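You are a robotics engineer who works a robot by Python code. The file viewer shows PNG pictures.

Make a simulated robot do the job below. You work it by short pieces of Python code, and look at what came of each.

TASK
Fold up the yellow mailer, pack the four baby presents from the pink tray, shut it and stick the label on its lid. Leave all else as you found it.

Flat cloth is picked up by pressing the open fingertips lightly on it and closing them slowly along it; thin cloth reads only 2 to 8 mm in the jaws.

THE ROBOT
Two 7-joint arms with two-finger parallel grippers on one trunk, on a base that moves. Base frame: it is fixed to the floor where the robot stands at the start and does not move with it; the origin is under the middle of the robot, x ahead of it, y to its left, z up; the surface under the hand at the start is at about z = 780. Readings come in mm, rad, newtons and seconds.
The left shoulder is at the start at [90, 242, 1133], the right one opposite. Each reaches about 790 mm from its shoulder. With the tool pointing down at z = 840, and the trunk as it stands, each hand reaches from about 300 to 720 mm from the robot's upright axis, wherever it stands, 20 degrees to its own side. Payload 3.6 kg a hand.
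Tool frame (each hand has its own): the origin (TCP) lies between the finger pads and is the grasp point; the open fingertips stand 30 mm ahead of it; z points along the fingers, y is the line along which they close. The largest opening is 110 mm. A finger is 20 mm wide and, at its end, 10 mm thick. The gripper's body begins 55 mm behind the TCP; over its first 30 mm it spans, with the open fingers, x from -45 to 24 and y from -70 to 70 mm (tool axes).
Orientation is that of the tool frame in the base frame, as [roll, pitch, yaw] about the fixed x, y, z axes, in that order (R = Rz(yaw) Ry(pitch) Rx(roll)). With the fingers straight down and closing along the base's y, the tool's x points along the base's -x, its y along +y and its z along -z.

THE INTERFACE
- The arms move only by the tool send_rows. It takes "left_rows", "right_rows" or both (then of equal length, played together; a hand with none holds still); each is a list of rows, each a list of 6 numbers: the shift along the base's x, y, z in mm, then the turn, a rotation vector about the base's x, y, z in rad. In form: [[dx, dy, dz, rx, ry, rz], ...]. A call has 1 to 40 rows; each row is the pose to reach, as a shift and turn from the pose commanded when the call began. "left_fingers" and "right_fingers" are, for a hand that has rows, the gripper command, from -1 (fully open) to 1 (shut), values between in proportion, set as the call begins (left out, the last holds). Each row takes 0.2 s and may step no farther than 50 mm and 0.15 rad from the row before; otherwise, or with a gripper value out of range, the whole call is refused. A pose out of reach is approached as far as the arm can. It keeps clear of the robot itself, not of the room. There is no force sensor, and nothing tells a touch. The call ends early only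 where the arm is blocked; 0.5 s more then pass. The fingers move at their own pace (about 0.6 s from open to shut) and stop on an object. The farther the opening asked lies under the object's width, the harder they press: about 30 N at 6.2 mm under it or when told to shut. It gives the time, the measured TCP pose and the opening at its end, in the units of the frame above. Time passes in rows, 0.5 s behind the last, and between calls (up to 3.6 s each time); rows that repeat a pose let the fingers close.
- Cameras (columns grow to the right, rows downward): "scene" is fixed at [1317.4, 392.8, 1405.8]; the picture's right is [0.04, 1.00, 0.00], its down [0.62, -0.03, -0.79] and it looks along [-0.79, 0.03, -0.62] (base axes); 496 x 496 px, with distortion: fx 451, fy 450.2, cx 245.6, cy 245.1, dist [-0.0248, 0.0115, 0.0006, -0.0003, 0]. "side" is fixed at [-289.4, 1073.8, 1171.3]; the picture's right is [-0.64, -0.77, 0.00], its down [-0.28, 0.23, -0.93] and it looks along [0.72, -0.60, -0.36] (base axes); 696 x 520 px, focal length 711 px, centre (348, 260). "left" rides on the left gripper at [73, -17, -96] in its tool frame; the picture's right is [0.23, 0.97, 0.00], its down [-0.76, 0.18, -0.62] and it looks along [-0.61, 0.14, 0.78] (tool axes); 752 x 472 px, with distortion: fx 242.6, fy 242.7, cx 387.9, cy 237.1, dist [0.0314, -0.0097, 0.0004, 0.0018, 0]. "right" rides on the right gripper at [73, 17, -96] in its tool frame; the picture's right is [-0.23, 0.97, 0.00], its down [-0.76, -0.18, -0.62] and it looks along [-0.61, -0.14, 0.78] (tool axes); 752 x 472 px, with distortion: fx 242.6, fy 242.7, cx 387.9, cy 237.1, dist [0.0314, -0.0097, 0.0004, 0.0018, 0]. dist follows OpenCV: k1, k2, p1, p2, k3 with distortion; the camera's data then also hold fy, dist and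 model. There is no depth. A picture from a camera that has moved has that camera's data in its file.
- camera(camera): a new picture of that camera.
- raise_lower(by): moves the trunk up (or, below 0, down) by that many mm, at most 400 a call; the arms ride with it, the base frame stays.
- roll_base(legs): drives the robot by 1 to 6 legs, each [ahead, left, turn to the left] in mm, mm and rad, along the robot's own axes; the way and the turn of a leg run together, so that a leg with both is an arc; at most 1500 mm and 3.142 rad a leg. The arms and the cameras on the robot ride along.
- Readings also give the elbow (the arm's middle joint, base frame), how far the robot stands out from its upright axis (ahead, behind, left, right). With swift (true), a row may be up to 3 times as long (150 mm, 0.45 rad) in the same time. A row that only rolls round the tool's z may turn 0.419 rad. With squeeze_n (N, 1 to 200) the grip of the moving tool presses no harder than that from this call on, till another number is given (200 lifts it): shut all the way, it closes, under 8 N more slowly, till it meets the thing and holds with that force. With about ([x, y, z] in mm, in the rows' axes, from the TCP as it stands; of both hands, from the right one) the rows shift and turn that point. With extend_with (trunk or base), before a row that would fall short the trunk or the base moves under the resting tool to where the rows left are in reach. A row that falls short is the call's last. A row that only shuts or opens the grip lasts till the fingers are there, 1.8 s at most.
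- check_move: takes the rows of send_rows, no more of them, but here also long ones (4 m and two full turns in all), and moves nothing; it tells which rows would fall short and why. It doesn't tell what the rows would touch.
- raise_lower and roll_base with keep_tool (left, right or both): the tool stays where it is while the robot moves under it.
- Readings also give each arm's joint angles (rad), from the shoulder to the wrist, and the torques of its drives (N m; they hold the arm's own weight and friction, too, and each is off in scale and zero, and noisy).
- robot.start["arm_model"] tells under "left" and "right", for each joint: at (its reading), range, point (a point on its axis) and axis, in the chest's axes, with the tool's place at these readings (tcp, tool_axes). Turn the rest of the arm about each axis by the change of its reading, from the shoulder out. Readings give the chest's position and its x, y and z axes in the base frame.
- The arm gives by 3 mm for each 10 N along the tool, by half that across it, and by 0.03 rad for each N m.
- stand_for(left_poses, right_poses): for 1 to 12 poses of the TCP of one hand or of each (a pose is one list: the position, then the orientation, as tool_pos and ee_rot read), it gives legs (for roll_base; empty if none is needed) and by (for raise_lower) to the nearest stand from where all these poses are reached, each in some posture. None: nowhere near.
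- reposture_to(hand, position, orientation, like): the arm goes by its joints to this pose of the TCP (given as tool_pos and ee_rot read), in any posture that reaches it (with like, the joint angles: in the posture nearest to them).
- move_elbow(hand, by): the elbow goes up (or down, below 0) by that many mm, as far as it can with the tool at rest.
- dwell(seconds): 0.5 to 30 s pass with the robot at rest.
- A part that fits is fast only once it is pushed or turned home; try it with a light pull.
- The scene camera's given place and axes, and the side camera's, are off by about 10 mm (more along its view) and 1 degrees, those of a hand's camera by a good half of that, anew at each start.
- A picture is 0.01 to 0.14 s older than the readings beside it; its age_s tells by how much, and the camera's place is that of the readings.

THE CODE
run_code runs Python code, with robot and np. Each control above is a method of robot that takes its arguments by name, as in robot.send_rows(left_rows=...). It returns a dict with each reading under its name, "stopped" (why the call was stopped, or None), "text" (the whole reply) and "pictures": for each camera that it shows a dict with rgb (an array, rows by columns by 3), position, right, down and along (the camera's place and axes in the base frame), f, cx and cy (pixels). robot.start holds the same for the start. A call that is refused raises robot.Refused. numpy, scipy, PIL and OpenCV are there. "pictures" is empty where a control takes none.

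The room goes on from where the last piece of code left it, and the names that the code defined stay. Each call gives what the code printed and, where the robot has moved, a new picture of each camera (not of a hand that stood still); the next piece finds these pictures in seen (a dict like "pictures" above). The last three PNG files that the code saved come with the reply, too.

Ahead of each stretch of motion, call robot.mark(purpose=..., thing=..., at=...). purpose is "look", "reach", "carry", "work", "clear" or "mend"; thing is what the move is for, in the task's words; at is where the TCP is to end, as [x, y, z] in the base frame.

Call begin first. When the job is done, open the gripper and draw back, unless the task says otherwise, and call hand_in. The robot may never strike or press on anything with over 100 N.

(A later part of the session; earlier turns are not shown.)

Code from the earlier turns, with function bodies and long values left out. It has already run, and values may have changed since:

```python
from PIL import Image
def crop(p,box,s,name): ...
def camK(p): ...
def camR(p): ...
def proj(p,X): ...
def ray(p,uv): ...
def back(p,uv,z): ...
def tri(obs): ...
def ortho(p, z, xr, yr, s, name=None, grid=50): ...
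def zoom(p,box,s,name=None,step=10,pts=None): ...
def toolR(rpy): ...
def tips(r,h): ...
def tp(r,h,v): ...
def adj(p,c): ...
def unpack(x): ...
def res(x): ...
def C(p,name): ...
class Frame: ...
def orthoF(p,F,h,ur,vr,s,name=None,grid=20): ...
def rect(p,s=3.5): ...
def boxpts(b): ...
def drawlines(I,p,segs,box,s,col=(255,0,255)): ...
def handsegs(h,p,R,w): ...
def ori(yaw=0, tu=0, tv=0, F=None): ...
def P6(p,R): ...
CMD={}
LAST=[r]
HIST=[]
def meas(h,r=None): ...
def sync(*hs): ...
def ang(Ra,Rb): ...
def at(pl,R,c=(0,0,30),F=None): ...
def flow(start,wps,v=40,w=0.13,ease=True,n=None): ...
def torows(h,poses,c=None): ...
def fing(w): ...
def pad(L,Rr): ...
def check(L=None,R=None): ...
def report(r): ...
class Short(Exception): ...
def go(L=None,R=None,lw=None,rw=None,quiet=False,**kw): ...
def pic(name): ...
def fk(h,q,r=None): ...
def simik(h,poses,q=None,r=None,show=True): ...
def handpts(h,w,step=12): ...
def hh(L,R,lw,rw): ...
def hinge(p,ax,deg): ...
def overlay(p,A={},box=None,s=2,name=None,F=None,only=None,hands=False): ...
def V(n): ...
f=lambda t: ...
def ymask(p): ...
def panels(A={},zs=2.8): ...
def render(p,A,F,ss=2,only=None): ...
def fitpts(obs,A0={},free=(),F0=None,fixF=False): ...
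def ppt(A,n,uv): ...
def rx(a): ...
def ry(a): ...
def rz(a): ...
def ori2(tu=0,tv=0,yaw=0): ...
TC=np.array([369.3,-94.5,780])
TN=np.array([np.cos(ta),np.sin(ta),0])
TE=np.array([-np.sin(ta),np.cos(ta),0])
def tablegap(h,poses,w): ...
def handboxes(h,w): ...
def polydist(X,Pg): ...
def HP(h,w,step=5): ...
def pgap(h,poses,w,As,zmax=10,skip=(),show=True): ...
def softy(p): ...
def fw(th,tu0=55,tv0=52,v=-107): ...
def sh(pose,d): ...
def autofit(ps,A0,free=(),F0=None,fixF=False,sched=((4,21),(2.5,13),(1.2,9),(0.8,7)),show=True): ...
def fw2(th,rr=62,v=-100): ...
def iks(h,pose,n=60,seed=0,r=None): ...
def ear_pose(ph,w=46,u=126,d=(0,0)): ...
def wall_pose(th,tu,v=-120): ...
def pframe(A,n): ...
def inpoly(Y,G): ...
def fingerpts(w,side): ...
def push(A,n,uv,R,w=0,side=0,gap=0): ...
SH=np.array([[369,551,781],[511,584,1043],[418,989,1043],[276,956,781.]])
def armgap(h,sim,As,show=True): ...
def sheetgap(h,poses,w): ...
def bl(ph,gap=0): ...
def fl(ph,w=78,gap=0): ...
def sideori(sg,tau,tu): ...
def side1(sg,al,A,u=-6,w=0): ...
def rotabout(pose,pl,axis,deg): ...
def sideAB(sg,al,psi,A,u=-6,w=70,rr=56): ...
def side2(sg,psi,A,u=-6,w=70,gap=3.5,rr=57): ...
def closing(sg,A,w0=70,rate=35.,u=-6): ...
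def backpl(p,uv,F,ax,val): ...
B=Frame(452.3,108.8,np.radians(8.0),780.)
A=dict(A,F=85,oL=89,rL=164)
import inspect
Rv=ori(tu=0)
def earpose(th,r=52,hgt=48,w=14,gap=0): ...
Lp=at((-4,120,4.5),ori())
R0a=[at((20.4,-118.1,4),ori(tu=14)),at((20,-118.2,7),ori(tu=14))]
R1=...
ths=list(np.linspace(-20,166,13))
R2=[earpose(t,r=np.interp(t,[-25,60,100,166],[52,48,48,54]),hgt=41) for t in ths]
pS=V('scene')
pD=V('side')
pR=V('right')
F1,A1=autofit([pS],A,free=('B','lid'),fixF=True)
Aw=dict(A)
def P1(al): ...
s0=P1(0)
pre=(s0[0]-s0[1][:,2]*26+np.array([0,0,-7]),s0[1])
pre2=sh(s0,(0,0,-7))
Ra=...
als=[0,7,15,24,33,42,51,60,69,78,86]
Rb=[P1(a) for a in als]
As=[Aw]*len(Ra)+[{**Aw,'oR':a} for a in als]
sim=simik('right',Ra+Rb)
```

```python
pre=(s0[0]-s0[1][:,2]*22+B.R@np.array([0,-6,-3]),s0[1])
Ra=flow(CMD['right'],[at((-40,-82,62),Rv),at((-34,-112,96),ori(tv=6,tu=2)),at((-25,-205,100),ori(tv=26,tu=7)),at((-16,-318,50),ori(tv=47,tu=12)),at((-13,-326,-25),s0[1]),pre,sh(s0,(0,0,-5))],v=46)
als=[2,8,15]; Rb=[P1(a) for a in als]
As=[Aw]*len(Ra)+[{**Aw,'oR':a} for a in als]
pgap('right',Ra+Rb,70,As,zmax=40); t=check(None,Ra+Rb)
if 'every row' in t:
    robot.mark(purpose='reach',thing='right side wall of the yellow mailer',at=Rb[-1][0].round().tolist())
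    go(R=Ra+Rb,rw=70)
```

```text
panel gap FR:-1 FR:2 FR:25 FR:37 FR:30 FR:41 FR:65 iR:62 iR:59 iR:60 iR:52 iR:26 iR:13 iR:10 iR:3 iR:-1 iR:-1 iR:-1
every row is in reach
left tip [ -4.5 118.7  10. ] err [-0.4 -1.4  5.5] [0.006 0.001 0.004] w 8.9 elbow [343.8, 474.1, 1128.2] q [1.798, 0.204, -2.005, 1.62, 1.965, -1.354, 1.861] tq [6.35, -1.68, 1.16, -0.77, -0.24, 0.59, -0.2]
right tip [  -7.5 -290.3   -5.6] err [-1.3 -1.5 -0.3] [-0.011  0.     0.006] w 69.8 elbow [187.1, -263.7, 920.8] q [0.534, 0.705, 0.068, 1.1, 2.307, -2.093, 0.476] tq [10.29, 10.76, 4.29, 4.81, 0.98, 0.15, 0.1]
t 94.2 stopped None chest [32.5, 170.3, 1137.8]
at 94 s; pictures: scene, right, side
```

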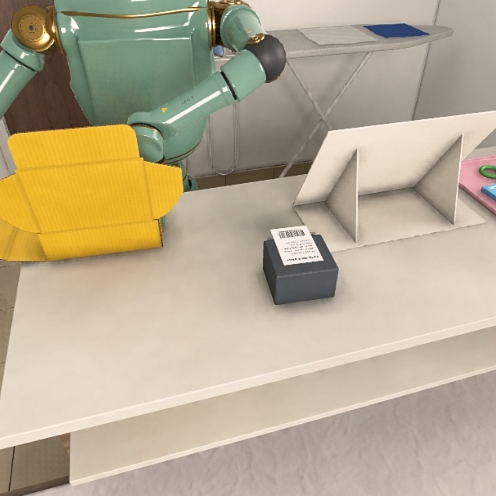

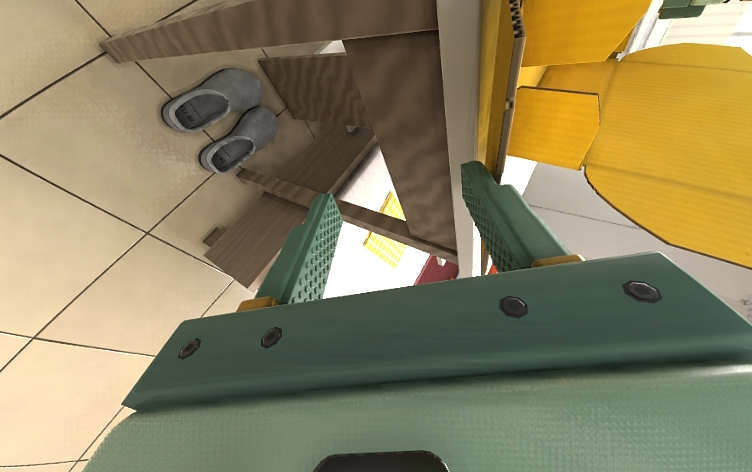

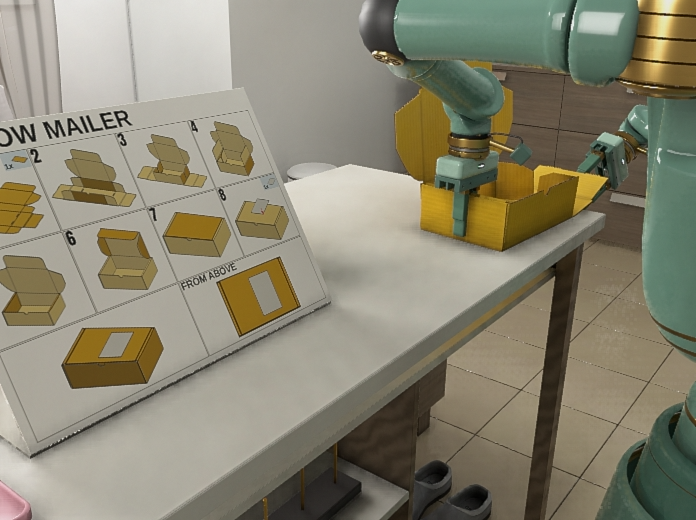

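```python
pS=V('scene'); pD=V('side'); pR=V('right'); pL=pic('left')
A.update(oR=15,rR=0)
overlay(pD,A,(480,130,640,240),7,'a.png')
overlay(pR,A,(440,0,700,220),4,'c.png')
overlay(pL,A,(0,0,400,300),3,'b.png')
```

```text
at 94 s; pictures: a.png, c.png, b.png
```

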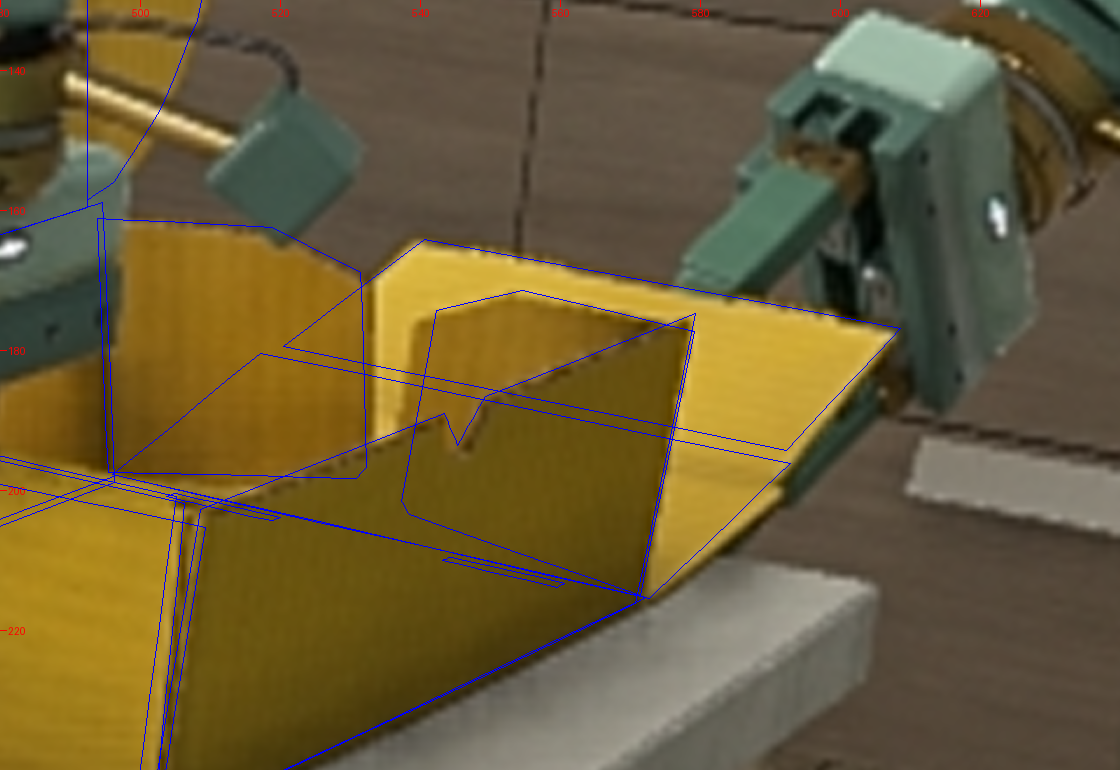

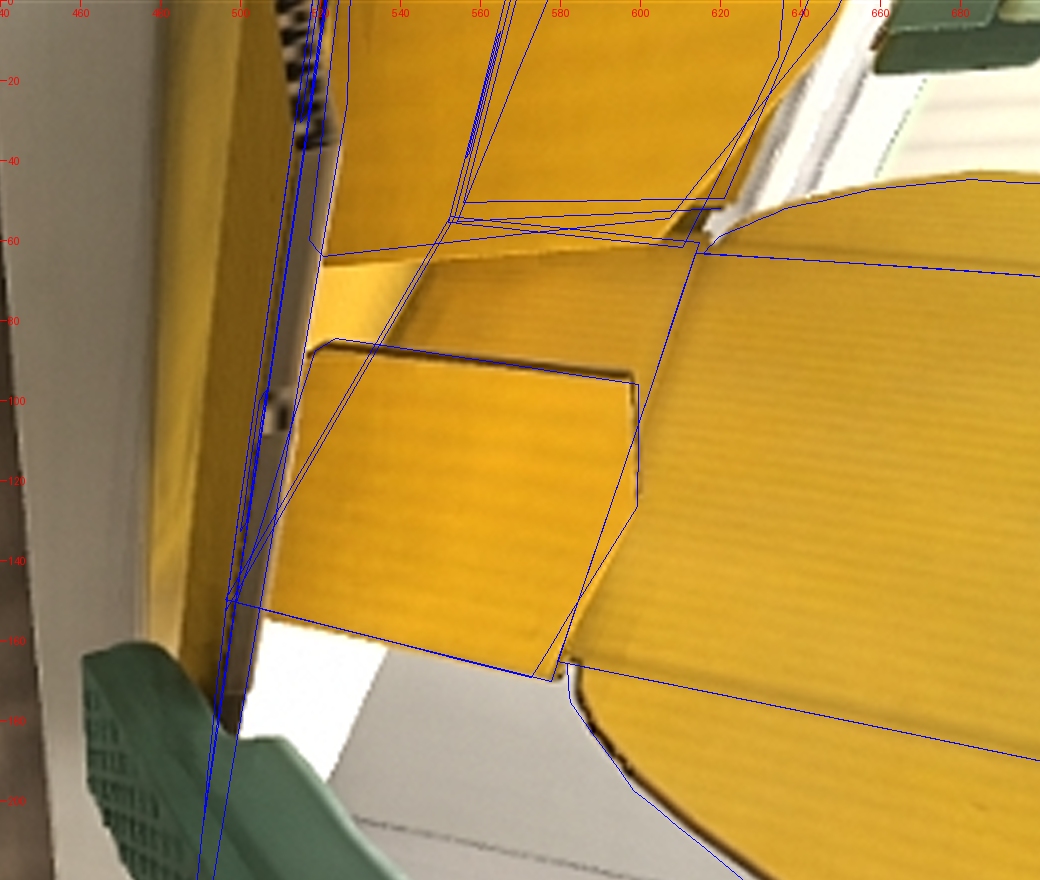

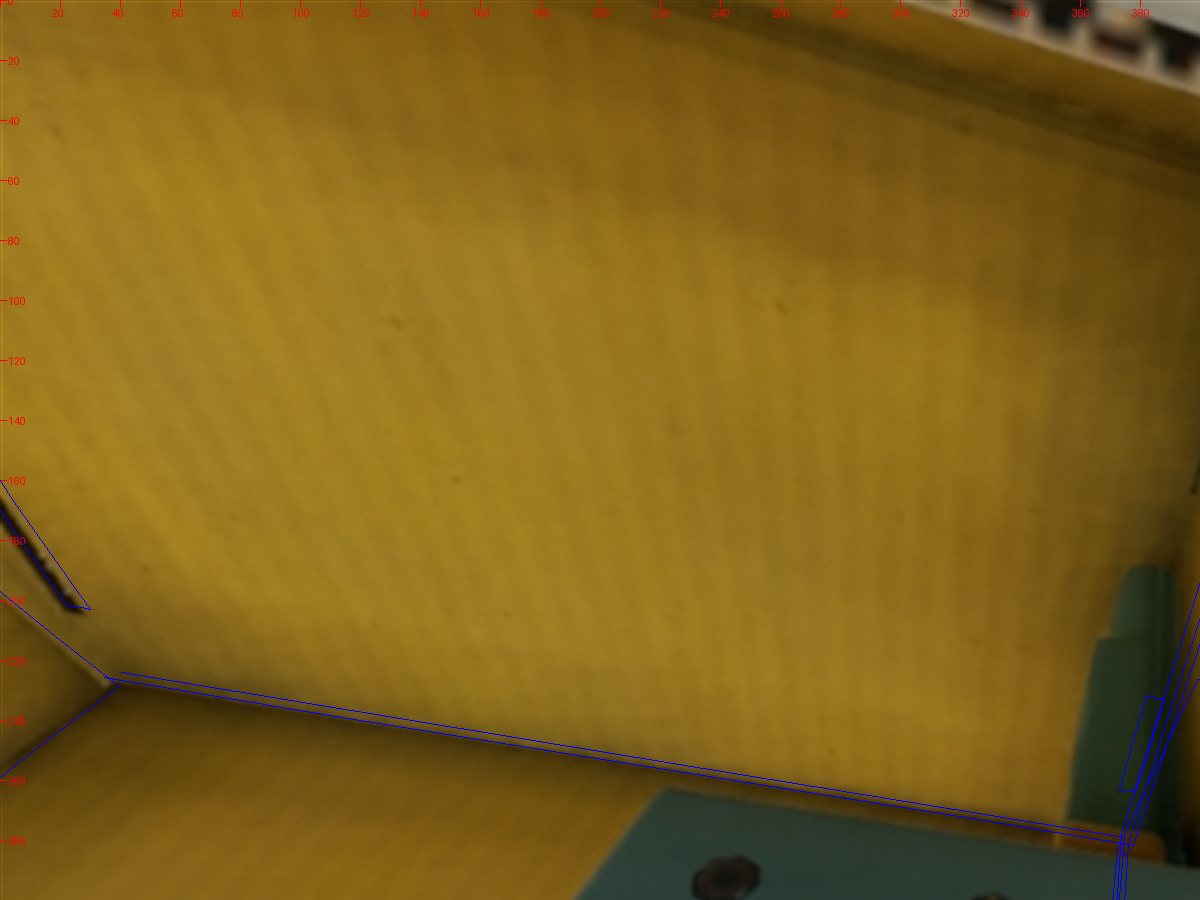

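```python
A.update(FR=89,BR=80); Aw=dict(A)
st=[(24,0),(33,0),(42,0),(52,2),(62,3),(72,4),(81,5),(88,8),(90,18),(90,30),(90,45),(90,60),(90,75),(90,88),(90,100)]
W=[P1(a) if a<45 else (sideAB(-1,a,p,Aw)[0] if p<=30 else side2(-1,p,Aw)[0]) for a,p in st]
Rr=flow(CMD['right'],W,v=22,w=0.11)
print(len(Rr))
As=[{**Aw,'oR':a,'rR':p,'BR':90} for a,p in st]
pgap('right',W,70,As,zmax=40,skip=('iR',)); hh(None,W,9,70)
sim=simik('right',W); armgap('right',sim,As)
t=check(None,Rr)
if 'every row' in t:
    robot.mark(purpose='work',thing='right side wall of the yellow mailer: raise and roll it over the ears',at=Rr[-1][0].round().tolist())
    go(R=Rr)
```

```text
20
panel gap oR:61 oR:62 oR:63 oR:58 oR:58 oR:57 oR:49 oR:40 oR:29 oR:18 oR:16 oR:10 oR:8 oR:8 oR:10
hand gap [319 307 293 271 250 226 203 183 167 154 142 129 122 119 119]
right maxerr 0.0 0.0 margin [1.65 1.09 1.81 0.65 0.45 0.62 1.39] qend [ 1.    0.69 -0.76  1.86  2.02 -2.24  1.61]
arm gap iR:101 iR:103 iR:105 iR:104 iR:108 iR:112 iR:115 wR:113 wR:101 wR:91 wR:76 wR:69 wR:66 wR:62 wR:61
every row is in reach
left tip [ -4.4 118.6   9.9] err [-0.4 -1.5  5.4] [0.006 0.001 0.004] w 8.9 elbow [345.0, 472.8, 1129.0] q [1.796, 0.202, -2.005, 1.616, 1.965, -1.354, 1.861] tq [7.03, -1.47, 0.75, -0.4, -0.26, 0.41, -0.11]
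right tip [ -7.1 -99.7  69.7] err [-1.1  0.3  0.9] [-0.005 -0.     0.003] w 70.1 elbow [280.6, -241.5, 975.9] q [1.011, 0.7, -0.773, 1.862, 2.032, -2.227, 1.609] tq [10.4, 3.65, 6.0, 2.61, -0.22, -0.41, 0.05]
t 98.6 stopped None chest [32.3, 170.6, 1138.1]
at 99 s; pictures: scene, right, side
```

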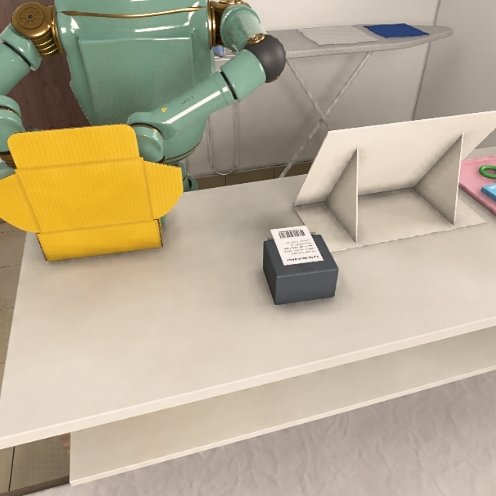

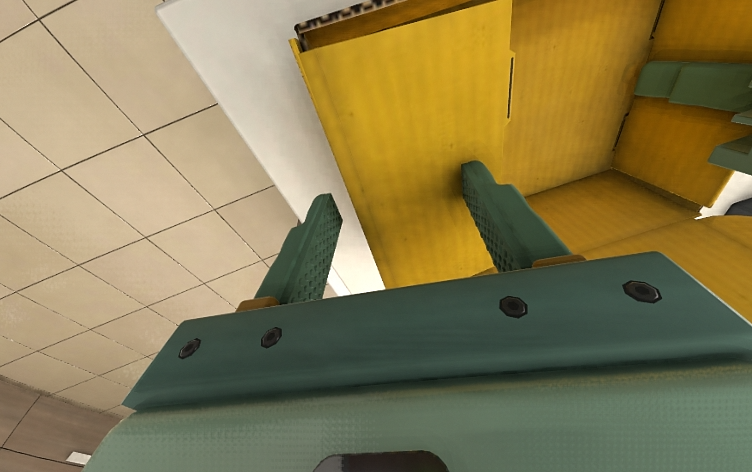

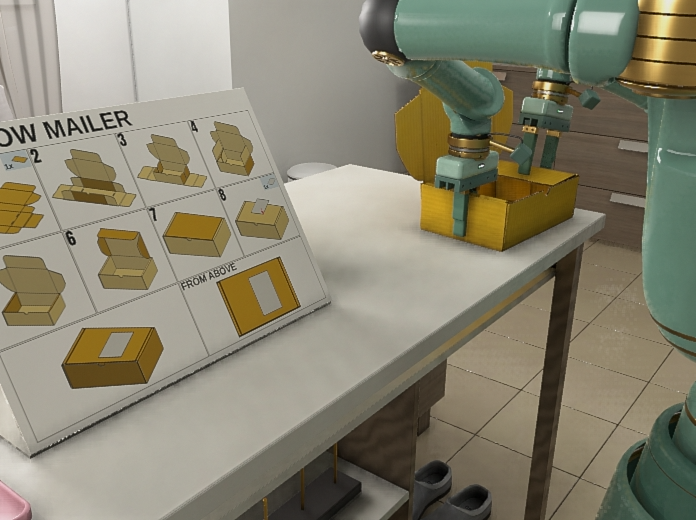

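```python
pS=V('scene'); pD=V('side'); pR=V('right')
A.update(oR=90,rR=100,BR=90,FR=90)
overlay(pD,A,(480,130,640,240),7,'a.png')
overlay(pR,A,(260,0,560,300),3,'c.png')
for ps in[100,110,120,130,135,140,145,150,155,160]:
    P,w,g=side2(-1,ps,A); print(ps,B.l(P[0]+P[1][:,2]*30).round(1),round(w,1),round(g,1))
for r in HIST[-16:]: print(r['clock'],B.l(meas('left',r)[0]+meas('left',r)[1][:,2]*30).round(1),r['left_width'],r['stopped'])
```

```text
100 [ -6.  -99.8  68.8] 70 9.6
110 [ -6.  -97.6  62.6] 61.1 3.5
120 [ -6.  -99.2  55.3] 57.5 3.5
130 [  -6.  -101.6   48.6] 52.6 3.5
135 [  -6.  -103.    45.4] 49.7 3.5
140 [  -6.  -104.6   41.7] 46.6 3.5
145 [  -6.  -106.3   38.2] 43.1 3.5
150 [  -6.  -108.2   35. ] 39.4 3.5
155 [  -6.  -109.9   32.2] 34.8 2.9
160 [  -6.  -111.7   29.6] 30.0 2.3
65.6 [-91.6  95.5  49.8] 78.0 None
66.7 [-80.4  74.8  44.2] 17.1 None
68.4 [-78.8  76.7 101.1] 95.6 None
69.7 [-65.5 139.8 114.8] 59.8 None
73.6 [-31.4 305.7  16.3] 0.0 None
75.7 [-14.1 229.1  91.4] 0.0 None
76.6 [-11.5 199.5  99.9] 0.0 None
78.1 [-12.6 148.7 106.5] 69.8 None
79.8 [ -7.8 102.7  71.4] 69.9 None
81.8 [ -3.7 115.   47.1] 17.3 stopped in row 9 (left hand): the arm was blocked; the commanded pose is now the measured one
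83.0 [ -4.6 113.4  10.2] 34.6 None
83.9 [ -4.5 119.5  10.3] 8.7 None
84.7 [ -4.5 119.3  10.3] 8.7 None
90.1 [ -4.5 119.   10. ] 8.9 None
94.2 [ -4.5 118.7  10. ] 8.9 None
98.6 [ -4.4 118.6   9.9] 8.9 None
at 99 s; pictures: a.png, c.png
```

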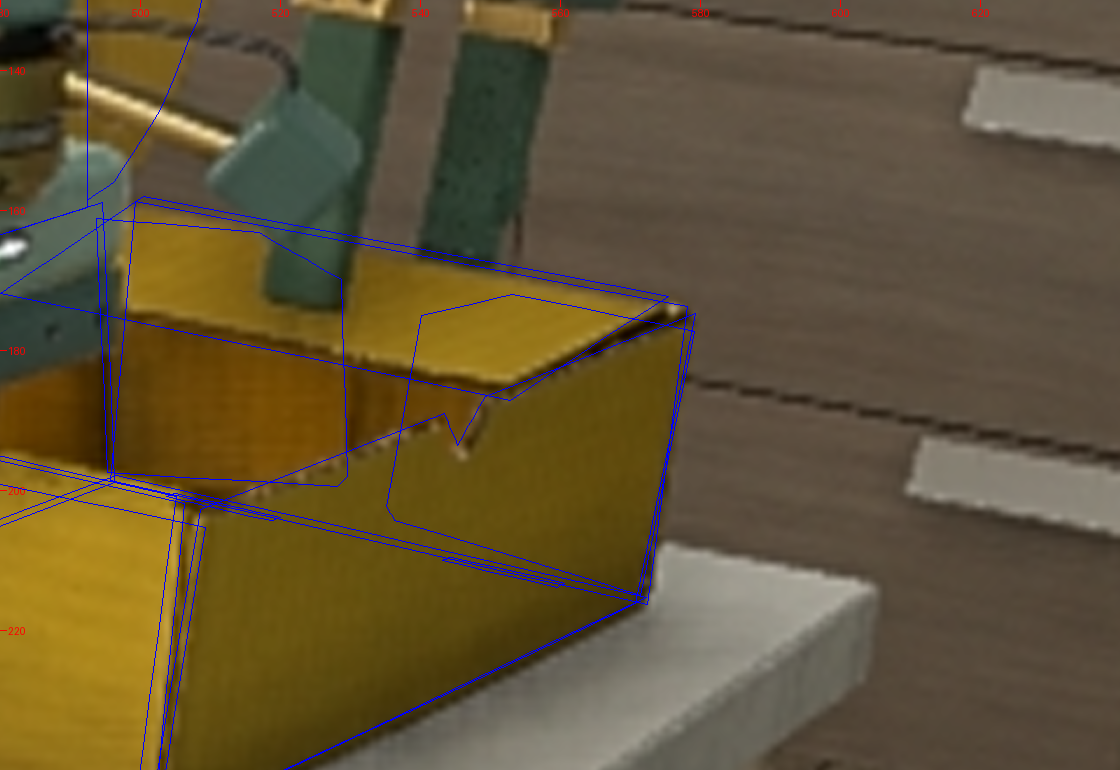

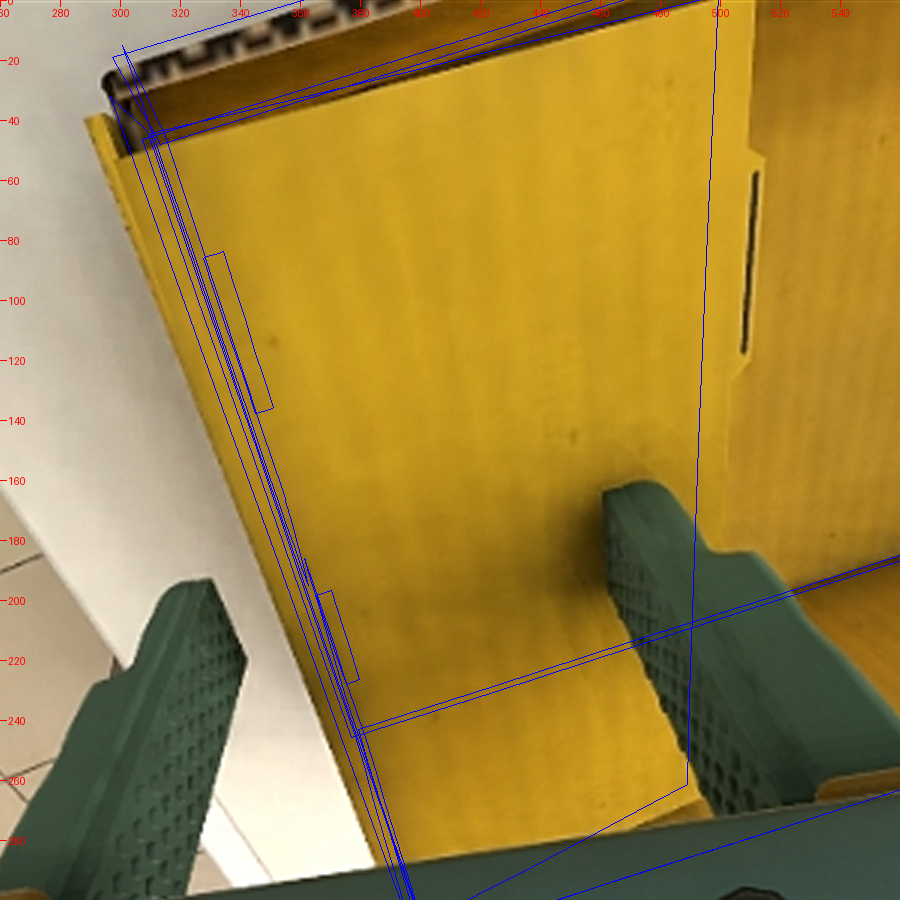

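```python
E=at((-4,-112.5,11.5),ori())
robot.mark(purpose='work',thing='right inner wall of the yellow mailer: fold it down',at=E[0].round().tolist())
go(R=flow(CMD['right'],[at((-5.5,-101.5,52),ori(tv=6))],n=3),rw=58,quiet=True)
go(R=flow(CMD['right'],[at((-5,-107.5,33),ori())],n=3),rw=46,quiet=True)
go(R=flow(CMD['right'],[E],n=3),rw=35)
```

```text
left tip [ -4.4 118.6   9.9] err [-0.4 -1.5  5.4] [0.006 0.001 0.004] w 8.9 elbow [344.0, 475.1, 1129.4] q [1.796, 0.202, -2.005, 1.618, 1.965, -1.354, 1.861] tq [7.19, -1.41, 0.35, -0.12, -0.39, 0.43, 0.01]
right tip [  -4.  -113.4   11. ] err [ 0.1 -1.  -0.5] [0.001 0.004 0.01 ] w 35.5 elbow [276.8, -218.1, 953.4] q [0.963, 0.625, -0.874, 1.798, 1.826, -2.306, 1.634] tq [11.25, 3.08, 6.44, 2.85, -0.19, -0.55, 0.09]
t 102.1 stopped None chest [32.4, 170.5, 1137.9]
at 102 s; pictures: scene, right, side
```

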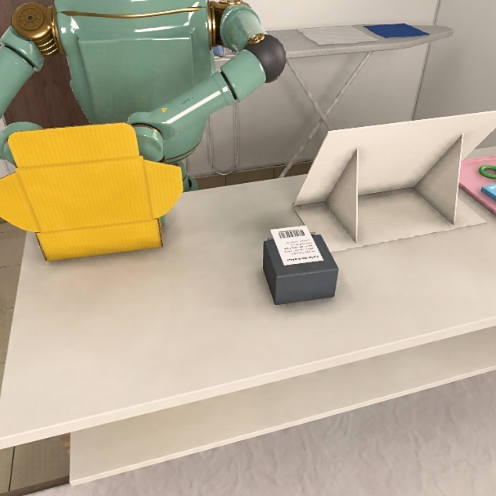

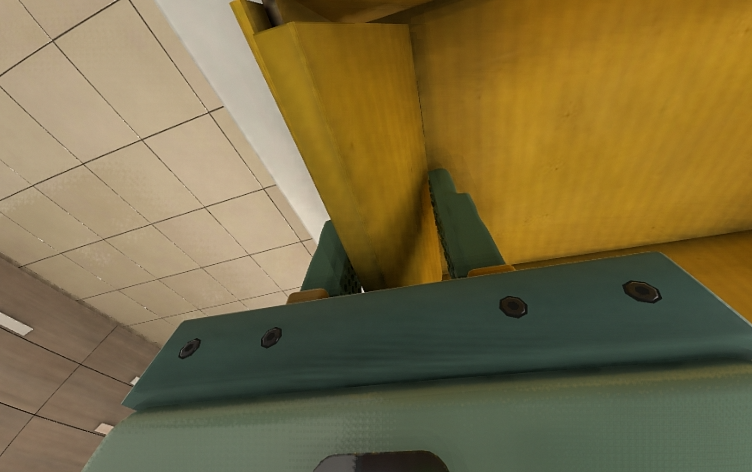

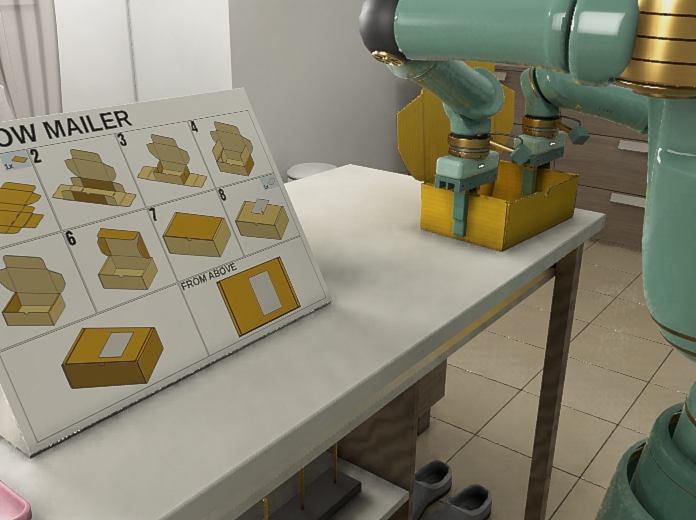

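```python
E=at((-4,-120.3,13),ori())
robot.mark(purpose='work',thing='right inner wall of the yellow mailer: press it out against the ears, and its top down',at=E[0].round().tolist())
r=go(R=flow(CMD['right'],[E],n=2),rw=0,squeeze_n=30)
if r['right_width']<11:
    p,Rm=meas('right'); t=B.l(p+Rm[:,2]*30)
    go(R=flow(CMD['right'],[at((t[0],t[1],t[2]-5.8),ori())],n=3))
```

```text
left tip [ -4.8 118.3  11. ] err [-0.8 -1.9  6.5] [0.005 0.    0.005] w 8.9 elbow [345.4, 470.4, 1130.5] q [1.796, 0.202, -2.005, 1.618, 1.963, -1.354, 1.862] tq [7.07, -1.23, 0.35, -0.89, -0.33, 0.18, -0.1]
right tip [  -3.9 -121.1   13.4] err [ 0.3 -0.8  0.4] [-0.002  0.006  0.007] w 8.8 elbow [279.1, -220.6, 958.5] q [0.965, 0.642, -0.869, 1.798, 1.834, -2.306, 1.623] tq [11.45, 3.04, 6.61, 3.65, -0.27, -0.35, -0.1]
t 102.6 stopped None chest [32.5, 170.2, 1137.1]
left tip [ -4.8 118.2  11. ] err [-0.8 -1.9  6.5] [0.003 0.    0.005] w 8.9 elbow [345.4, 470.4, 1130.5] q [1.794, 0.201, -2.005, 1.613, 1.965, -1.353, 1.859] tq [6.84, -0.89, 0.21, -0.38, 0.23, 0.02, -0.26]
right tip [  -3.8 -121.1   13.4] err [0.3 0.  5.8] [-0.002  0.006  0.009] w 8.7 elbow [279.1, -220.6, 958.5] q [0.963, 0.642, -0.869, 1.794, 1.833, -2.302, 1.618] tq [6.58, 2.67, 2.37, 1.67, 0.02, -0.01, 0.14]
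t 103.4 stopped None chest [31.4, 172.4, 1137.1]
at 103 s; pictures: scene, right, side
```

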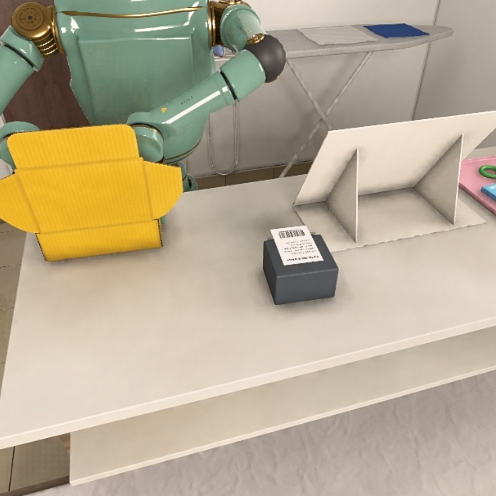

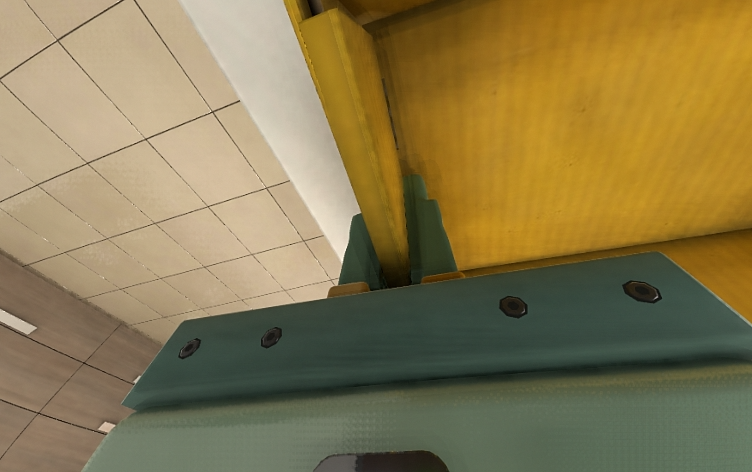

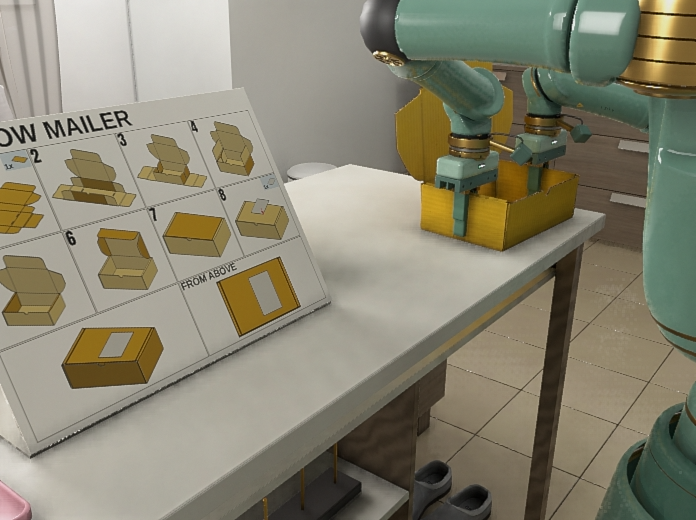

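```python
pR0=V('right'); pL0=pic('left')
Lq=at((-4.6,118.5,13),ori()); Rq=at((-3.9,-121,15),ori())
robot.mark(purpose='clear',thing='side walls of the yellow mailer',at=Rq[0].round().tolist())
go(L=[Lq,Lq],R=[Rq,Rq],lw=28,rw=28)
pL=pic('left'); pR=pic('right')
I=Image.new('RGB',(1600,900))
I.paste(zoom(pL0,(370,40,470,190),4),(0,0)); I.paste(zoom(pL,(370,40,470,190),4),(400,0))
I.paste(zoom(pR0,(340,20,440,170),4),(800,0)); I.paste(zoom(pR,(340,20,440,170),4),(1200,0))
I=I.crop((0,0,1600,600)); I.save('a.png')
```

```text
left tip [ -5.  117.7   9.8] err [-0.4 -1.  -3.2] [0.005 0.    0.002] w 27.8 elbow [346.0, 474.1, 1131.4] q [1.798, 0.201, -2.005, 1.623, 1.962, -1.353, 1.866] tq [14.93, -0.6, 6.02, -0.52, -0.06, -0.08, -0.03]
right tip [  -3.5 -121.4   13.8] err [ 0.6 -0.3 -1.2] [-0.004  0.006  0.009] w 27.7 elbow [280.0, -223.5, 959.7] q [0.969, 0.648, -0.874, 1.805, 1.838, -2.302, 1.627] tq [11.6, 3.17, 6.66, 3.39, -0.12, -0.18, 0.08]
t 104.9 stopped None chest [34.4, 171.9, 1137.0]
at 105 s; pictures: scene, right, left, side, a.png
```

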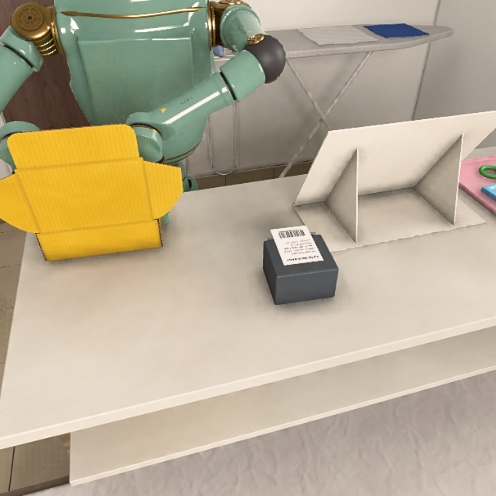

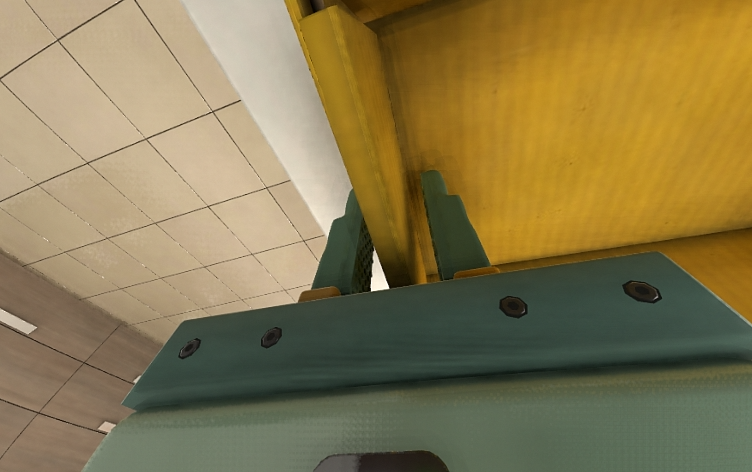

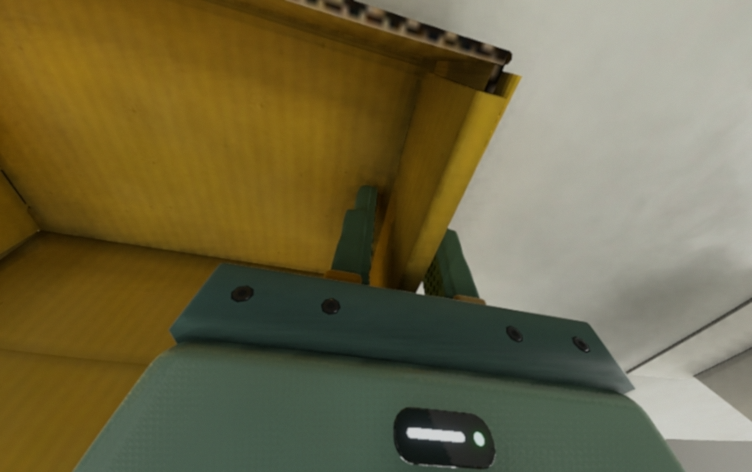

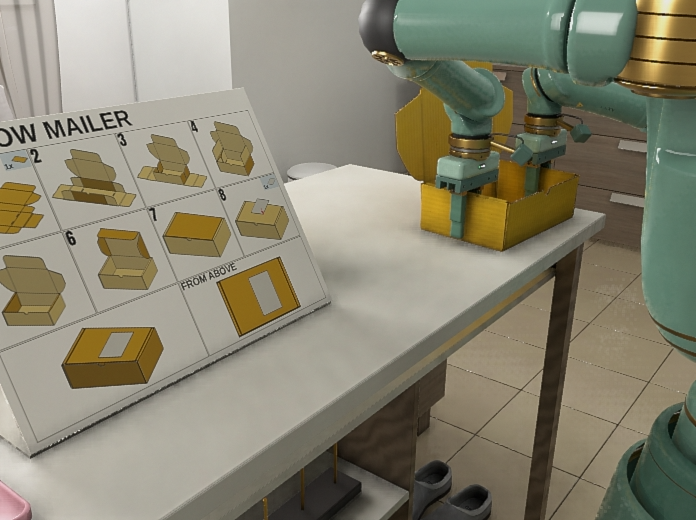

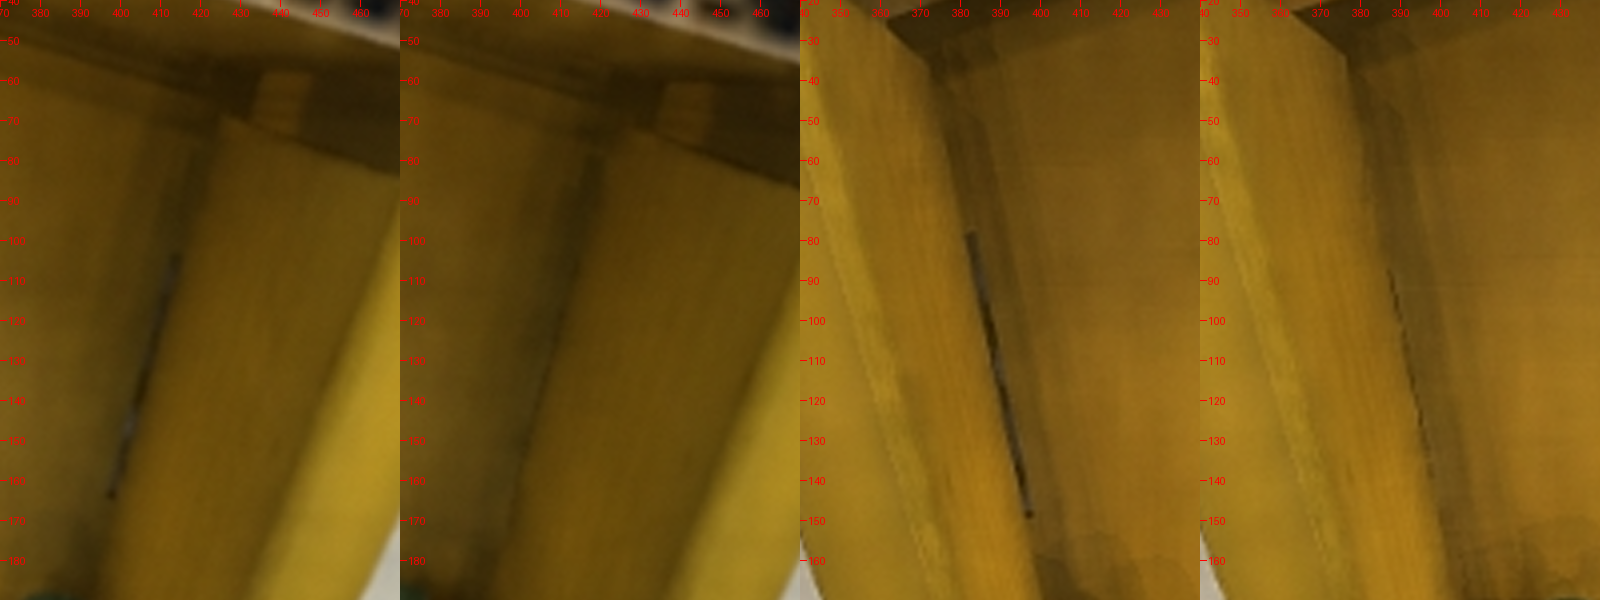

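```python
print(LAST[0]['text'])
pS=V('scene'); pD=V('side')
zoom(pS,(430,130,496,240),9,'a.png'); zoom(pD,(0,400,120,520),7,'b.png')
print('side cam in scene',proj(pS,np.array([[-289.4,1073.8,1171.3],[-289.4,1073.8,0]])))
print('ironing legs',[back(pS,uv,0).round(0) for uv in[(280,176),(250,170),(305,163)]])
def ds(p): p=np.array(p,float)[:2]-TC[:2]; return np.array([p@TN[:2],p@TE[:2]]).round(0)
print(TC,TN,TE)
zoom(pS,(150,0,496,260),3,'c.png',step=20)
```

```text
clock: 104.9
left_tool_pos: [431.0, 224.5, 819.8]
left_ee_rot: [3.137, 0.0, -3.0]
left_width: 27.8
left_joint angles: [1.798, 0.201, -2.005, 1.623, 1.962, -1.353, 1.866]
left_joint torques: [14.93, -0.6, 6.02, -0.52, -0.06, -0.08, -0.03]
left_elbow: [346.0, 474.1, 1131.4]
right_tool_pos: [465.9, -11.8, 823.8]
right_ee_rot: [-3.138, -0.006, -2.993]
right_width: 27.7
right_joint angles: [0.969, 0.648, -0.874, 1.805, 1.838, -2.302, 1.627]
right_joint torques: [11.6, 3.17, 6.66, 3.39, -0.12, -0.18, 0.08]
right_elbow: [280.0, -223.5, 959.7]
left joints allow a turn about the tool's z of: [5.061, -1.571]
right joints allow a turn about the tool's z of: [1.396, -4.712]
trunk travel left (down, up): [-251.0, 513.0]
robot x, y, heading: [-34.6, 163.8, 0.066]
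stands out: [544.0, 296.0, 345.0, 490.0]
chest position: [34.4, 171.9, 1137.0]
chest axes: [[0.9781, 0.0691, -0.1961], [-0.0705, 0.9975, 0.0001], [0.1956, 0.0137, 0.9806]]
side cam in scene [[436.234 -16.317]
 [373.406 263.564]]
ironing legs [array([[-1144.,   723.,     0.]]), array([[-1230.,   542.,     0.]]), array([[-1303.,   904.,     0.]])]
[369.3 -94.5 780. ] [0.974 0.228 0.   ] [-0.228  0.974  0.   ]
at 105 s; pictures: a.png, b.png, c.png
```

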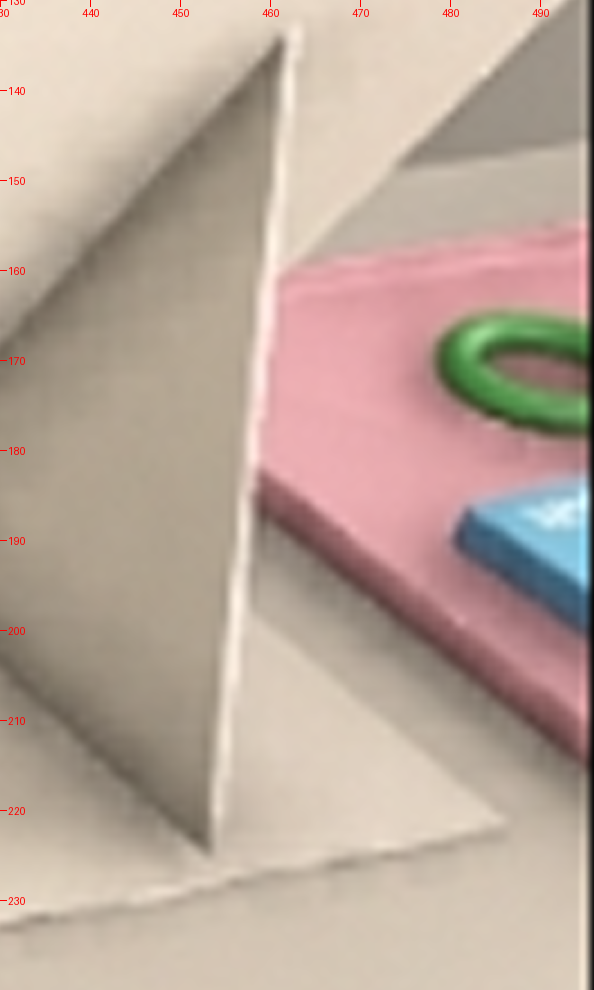

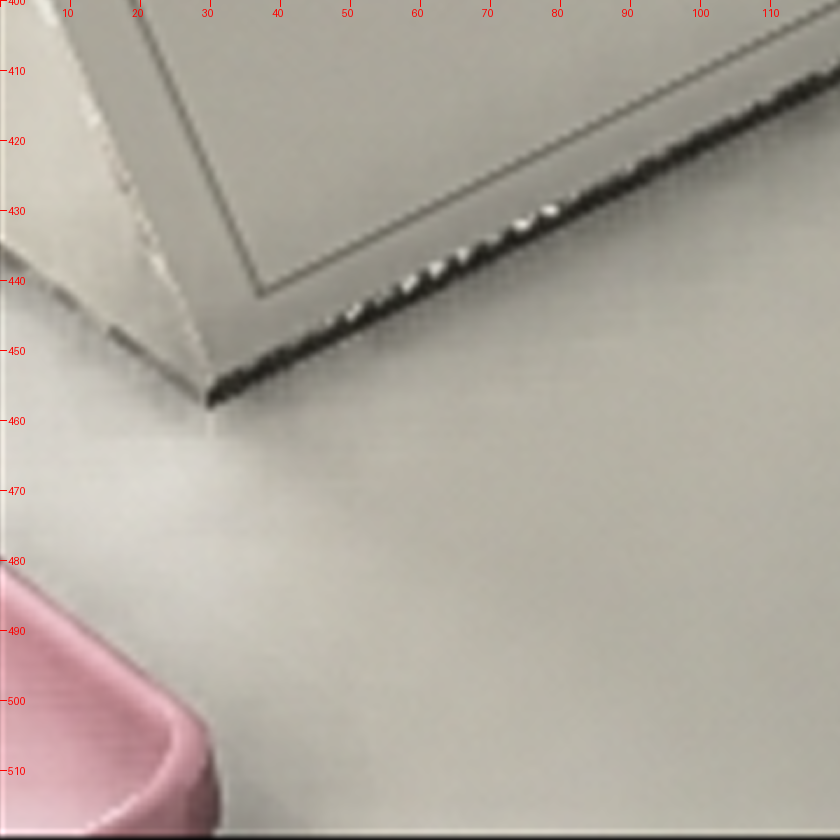

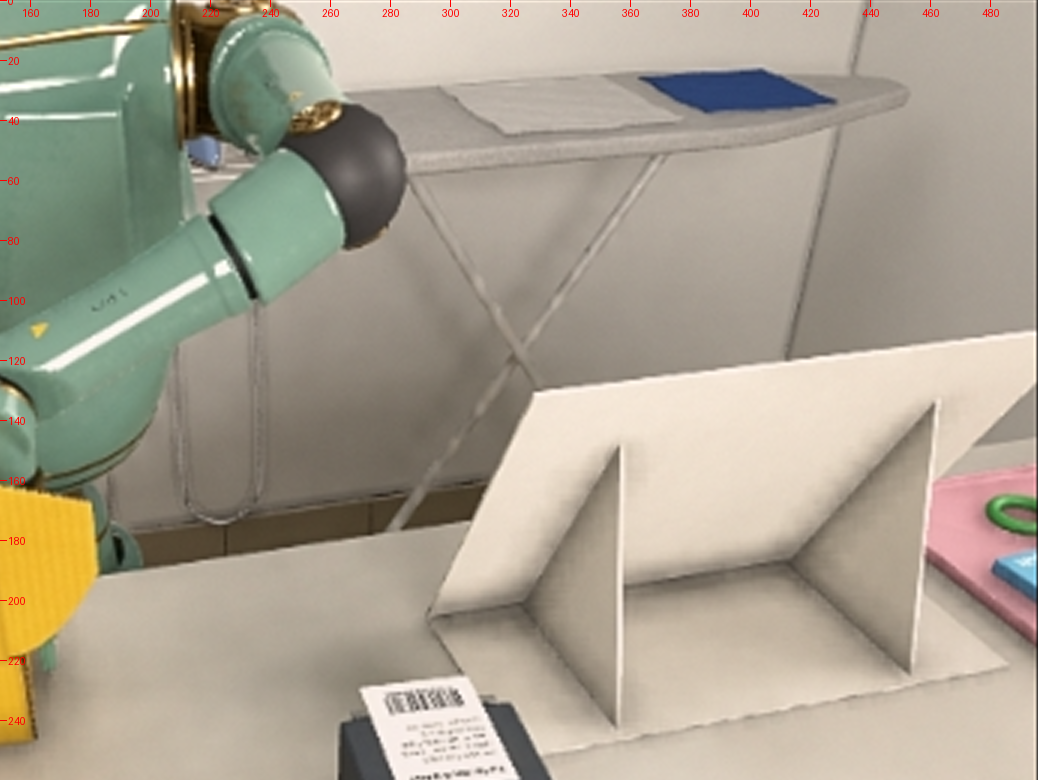

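```python
for z in(750,820,880,940):
    P=[back(pS,uv,z) for uv in[(290,52),(400,42),(452,29),(400,24),(290,29)]]
    print(z,[p[:2].round(0).tolist() for p in P],[ds(p).tolist() for p in P])
for z in (0,60,100): print('baseboard',[ (back(pS,uv,z)[:2].round(0).tolist(),ds(back(pS,uv,z)).tolist()) for uv in[(200,176),(310,162)]])
print('tray',[ds(back(pS,uv,798)) for uv in[(461,160),(496,155),(459,182),(496,211)]],ds(back(pD,(29,505),798)))
print('ring',ds(back(pS,(490,170),795)),ds(back(pS,(479,170),792)),'book',ds(back(pS,(482,186.5),800)))
print('robot',ds((-34.6,163.8)),'box',ds(B.o),'sheet',[ds(p) for p in SH])
```

```text
Traceback (most recent call last):
  File "code81", line 4, in <module>
    print(z,[p[:2].round(0).tolist() for p in P],[ds(p).tolist() for p in P])
                                                  ~~^^^
  File "code80", line 7, in ds
    def ds(p): p=np.array(p,float)[:2]-TC[:2]; return np.array([p@TN[:2],p@TE[:2]]).round(0)
                 ~~~~~~~~~~~~~~~~~~~~~^~~~~~~
ValueError: operands could not be broadcast together with shapes (1,3) (2,)
at 105 s; pictures: none, as the robot has not moved
```

```python
def ds(p): p=np.array(p,float).ravel()[:2]-TC[:2]; return np.array([p@TN[:2],p@TE[:2]]).round(0)
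def bk(p,uv,z): return back(p,uv,z).ravel()
for z in(750,820,880,940):
    P=[bk(pS,uv,z) for uv in[(290,52),(400,42),(452,29),(400,24),(290,29)]]
    print(z,[p[:2].round(0).tolist() for p in P],[ds(p).tolist() for p in P])
for z in (0,60,100): print('baseboard',[ (bk(pS,uv,z)[:2].round(0).tolist(),ds(bk(pS,uv,z)).tolist()) for uv in[(200,176),(310,162)]])
print('tray',[ds(back(pS,uv,798)) for uv in[(461,160),(496,155),(459,182),(496,211)]],ds(back(pD,(29,505),798)))
print('ring',ds(back(pS,(490,170),795)),ds(back(pS,(479,170),792)),'book',ds(back(pS,(482,186.5),800)))
print('robot',ds((-34.6,163.8)),'box',ds(B.o),'sheet',[ds(p) for p in SH])
```

```text
750 [[-1098.0, 737.0], [-1263.0, 1364.0], [-1543.0, 1775.0], [-1682.0, 1502.0], [-1586.0, 801.0]] [[-1239.0, 1144.0], [-1256.0, 1792.0], [-1435.0, 2256.0], [-1633.0, 2023.0], [-1699.0, 1318.0]]
820 [[-840.0, 699.0], [-987.0, 1259.0], [-1237.0, 1625.0], [-1361.0, 1382.0], [-1275.0, 756.0]] [[-996.0, 1049.0], [-1011.0, 1627.0], [-1171.0, 2041.0], [-1348.0, 1832.0], [-1407.0, 1204.0]]
880 [[-618.0, 667.0], [-750.0, 1168.0], [-974.0, 1497.0], [-1086.0, 1279.0], [-1009.0, 718.0]] [[-788.0, 967.0], [-801.0, 1485.0], [-945.0, 1856.0], [-1103.0, 1669.0], [-1156.0, 1106.0]]
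940 [[-397.0, 635.0], [-513.0, 1078.0], [-712.0, 1369.0], [-810.0, 1176.0], [-742.0, 680.0]] [[-579.0, 885.0], [-592.0, 1343.0], [-718.0, 1672.0], [-858.0, 1506.0], [-905.0, 1008.0]]
baseboard [([-1172.0, 227.0], [-1427.0, 665.0]), ([-1315.0, 939.0], [-1404.0, 1391.0])]
baseboard [([-1066.0, 234.0], [-1323.0, 648.0]), ([-1203.0, 915.0], [-1300.0, 1342.0])]
baseboard [([-996.0, 239.0], [-1253.0, 636.0]), ([-1128.0, 900.0], [-1231.0, 1310.0])]
tray [array([  84., 1161.]), array([  86., 1279.]), array([ 187., 1078.]), array([ 329., 1077.])] [  74. 1088.]
ring [ 152. 1206.] [ 139. 1181.] book [ 226. 1118.]
robot [-334.  344.] box [127. 179.] sheet [array([147., 629.]), array([293., 628.]), array([ 295., 1044.]), array([ 149., 1044.])]
at 105 s; pictures: none, as the robot has not moved
```

```python
print('shoes',[ds(back(pD,uv,20)) for uv in[(450,465),(490,495),(480,515)]],'leg',ds(back(pD,(560,500),150)))
def RF(r=None):
    x,y,a=(r or LAST[0])['robot x, y, heading']; return Frame(x,y,a,780)
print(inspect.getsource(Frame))
Fr=RF(); print(Fr.a,B.a)
TL=at((425,150,185),ori(tu=12,F=Fr),F=Fr); TR=at((425,-130,185),ori(tu=12,F=Fr),F=Fr)
Ll=flow(CMD['left'],[at((-5,118.5,60),ori()),at((-8,116,112),ori(tu=2)),TL],n=7)
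Rl=flow(CMD['right'],[at((-4,-121,62),ori()),at((-7,-120,114),ori(tu=2)),TR],n=7)
print([B.l(p[0]+p[1][:,2]*30).round(0).tolist() for p in Ll]);print([B.l(p[0]+p[1][:,2]*30).round(0).tolist() for p in Rl])
A.update(rR=180,oR=90,BL=90,FL=90)
pgap('left',Ll,70,A,zmax=40);pgap('right',Rl,70,A,zmax=40); hh(Ll,Rl,70,70)
for h,P in(('left',Ll),('right',Rl)):
    sim=simik(h,P); armgap(h,sim,A); print(sim[-1][3][3].round(0))
check(Ll,Rl)
```

```text
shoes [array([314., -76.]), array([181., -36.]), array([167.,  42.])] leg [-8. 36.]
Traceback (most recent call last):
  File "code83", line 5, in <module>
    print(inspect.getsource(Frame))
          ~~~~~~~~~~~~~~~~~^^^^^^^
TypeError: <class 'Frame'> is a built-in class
at 105 s; pictures: none, as the robot has not moved
```

```python
Fr=RF(); print(Fr.a,B.a)
TL=at((425,150,185),ori(tu=12,F=Fr),F=Fr); TR=at((425,-130,185),ori(tu=12,F=Fr),F=Fr)
Ll=flow(CMD['left'],[at((-5,118.5,60),ori()),at((-8,116,112),ori(tu=2)),TL],n=7)
Rl=flow(CMD['right'],[at((-4,-121,62),ori()),at((-7,-120,114),ori(tu=2)),TR],n=7)
print([B.l(p[0]+p[1][:,2]*30).round(0).tolist() for p in Ll]);print([B.l(p[0]+p[1][:,2]*30).round(0).tolist() for p in Rl])
A.update(rR=180,oR=90,BL=90,FL=90)
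pgap('left',Ll,70,A,zmax=40);pgap('right',Rl,70,A,zmax=40); hh(Ll,Rl,70,70)
for h,P in(('left',Ll),('right',Rl)):
    sim=simik(h,P); armgap(h,sim,A); print(sim[-1][3][3].round(0))
check(Ll,Rl)
```

```text
0.066 0.13962634015954636
[[-5.0, 119.0, 39.0], [-5.0, 118.0, 73.0], [-8.0, 116.0, 113.0], [-14.0, 131.0, 144.0], [-22.0, 165.0, 167.0], [-31.0, 204.0, 180.0], [-40.0, 241.0, 185.0]]
[[-4.0, -121.0, 38.0], [-4.0, -121.0, 68.0], [-6.0, -120.0, 107.0], [-13.0, -113.0, 138.0], [-28.0, -90.0, 162.0], [-44.0, -63.0, 177.0], [-60.0, -39.0, 185.0]]
panel gap oL:29 oL:29 oL:42 iL:64 oL:84 oL:103 oL:125
panel gap iR:30 iR:30 iR:40 oR:60 oR:79 iR:94 F:103
hand gap [126 125 122 130 141 154 166]
left maxerr 0.0 0.0 margin [0.7  0.62 0.58 0.26 0.7  1.33 1.02] qend [ 2.27  0.69 -1.95  2.26  2.08 -1.53  1.95]
arm gap wL:57 wL:62 tuck:74 tuck:94 tuck:123 tuck:156 wL:187
[ 254.  608. 1248.]
right maxerr 0.0 0.0 margin [1.4  1.05 1.39 0.27 0.56 0.44 0.59] qend [ 1.57  0.65 -1.18  2.25  2.3  -2.39  2.42]
arm gap wR:56 wR:60 tuck:71 tuck:88 tuck:114 tuck:139 tuck:162
[ 343. -216. 1092.]
every row is in reach
at 105 s; pictures: scene, side
```

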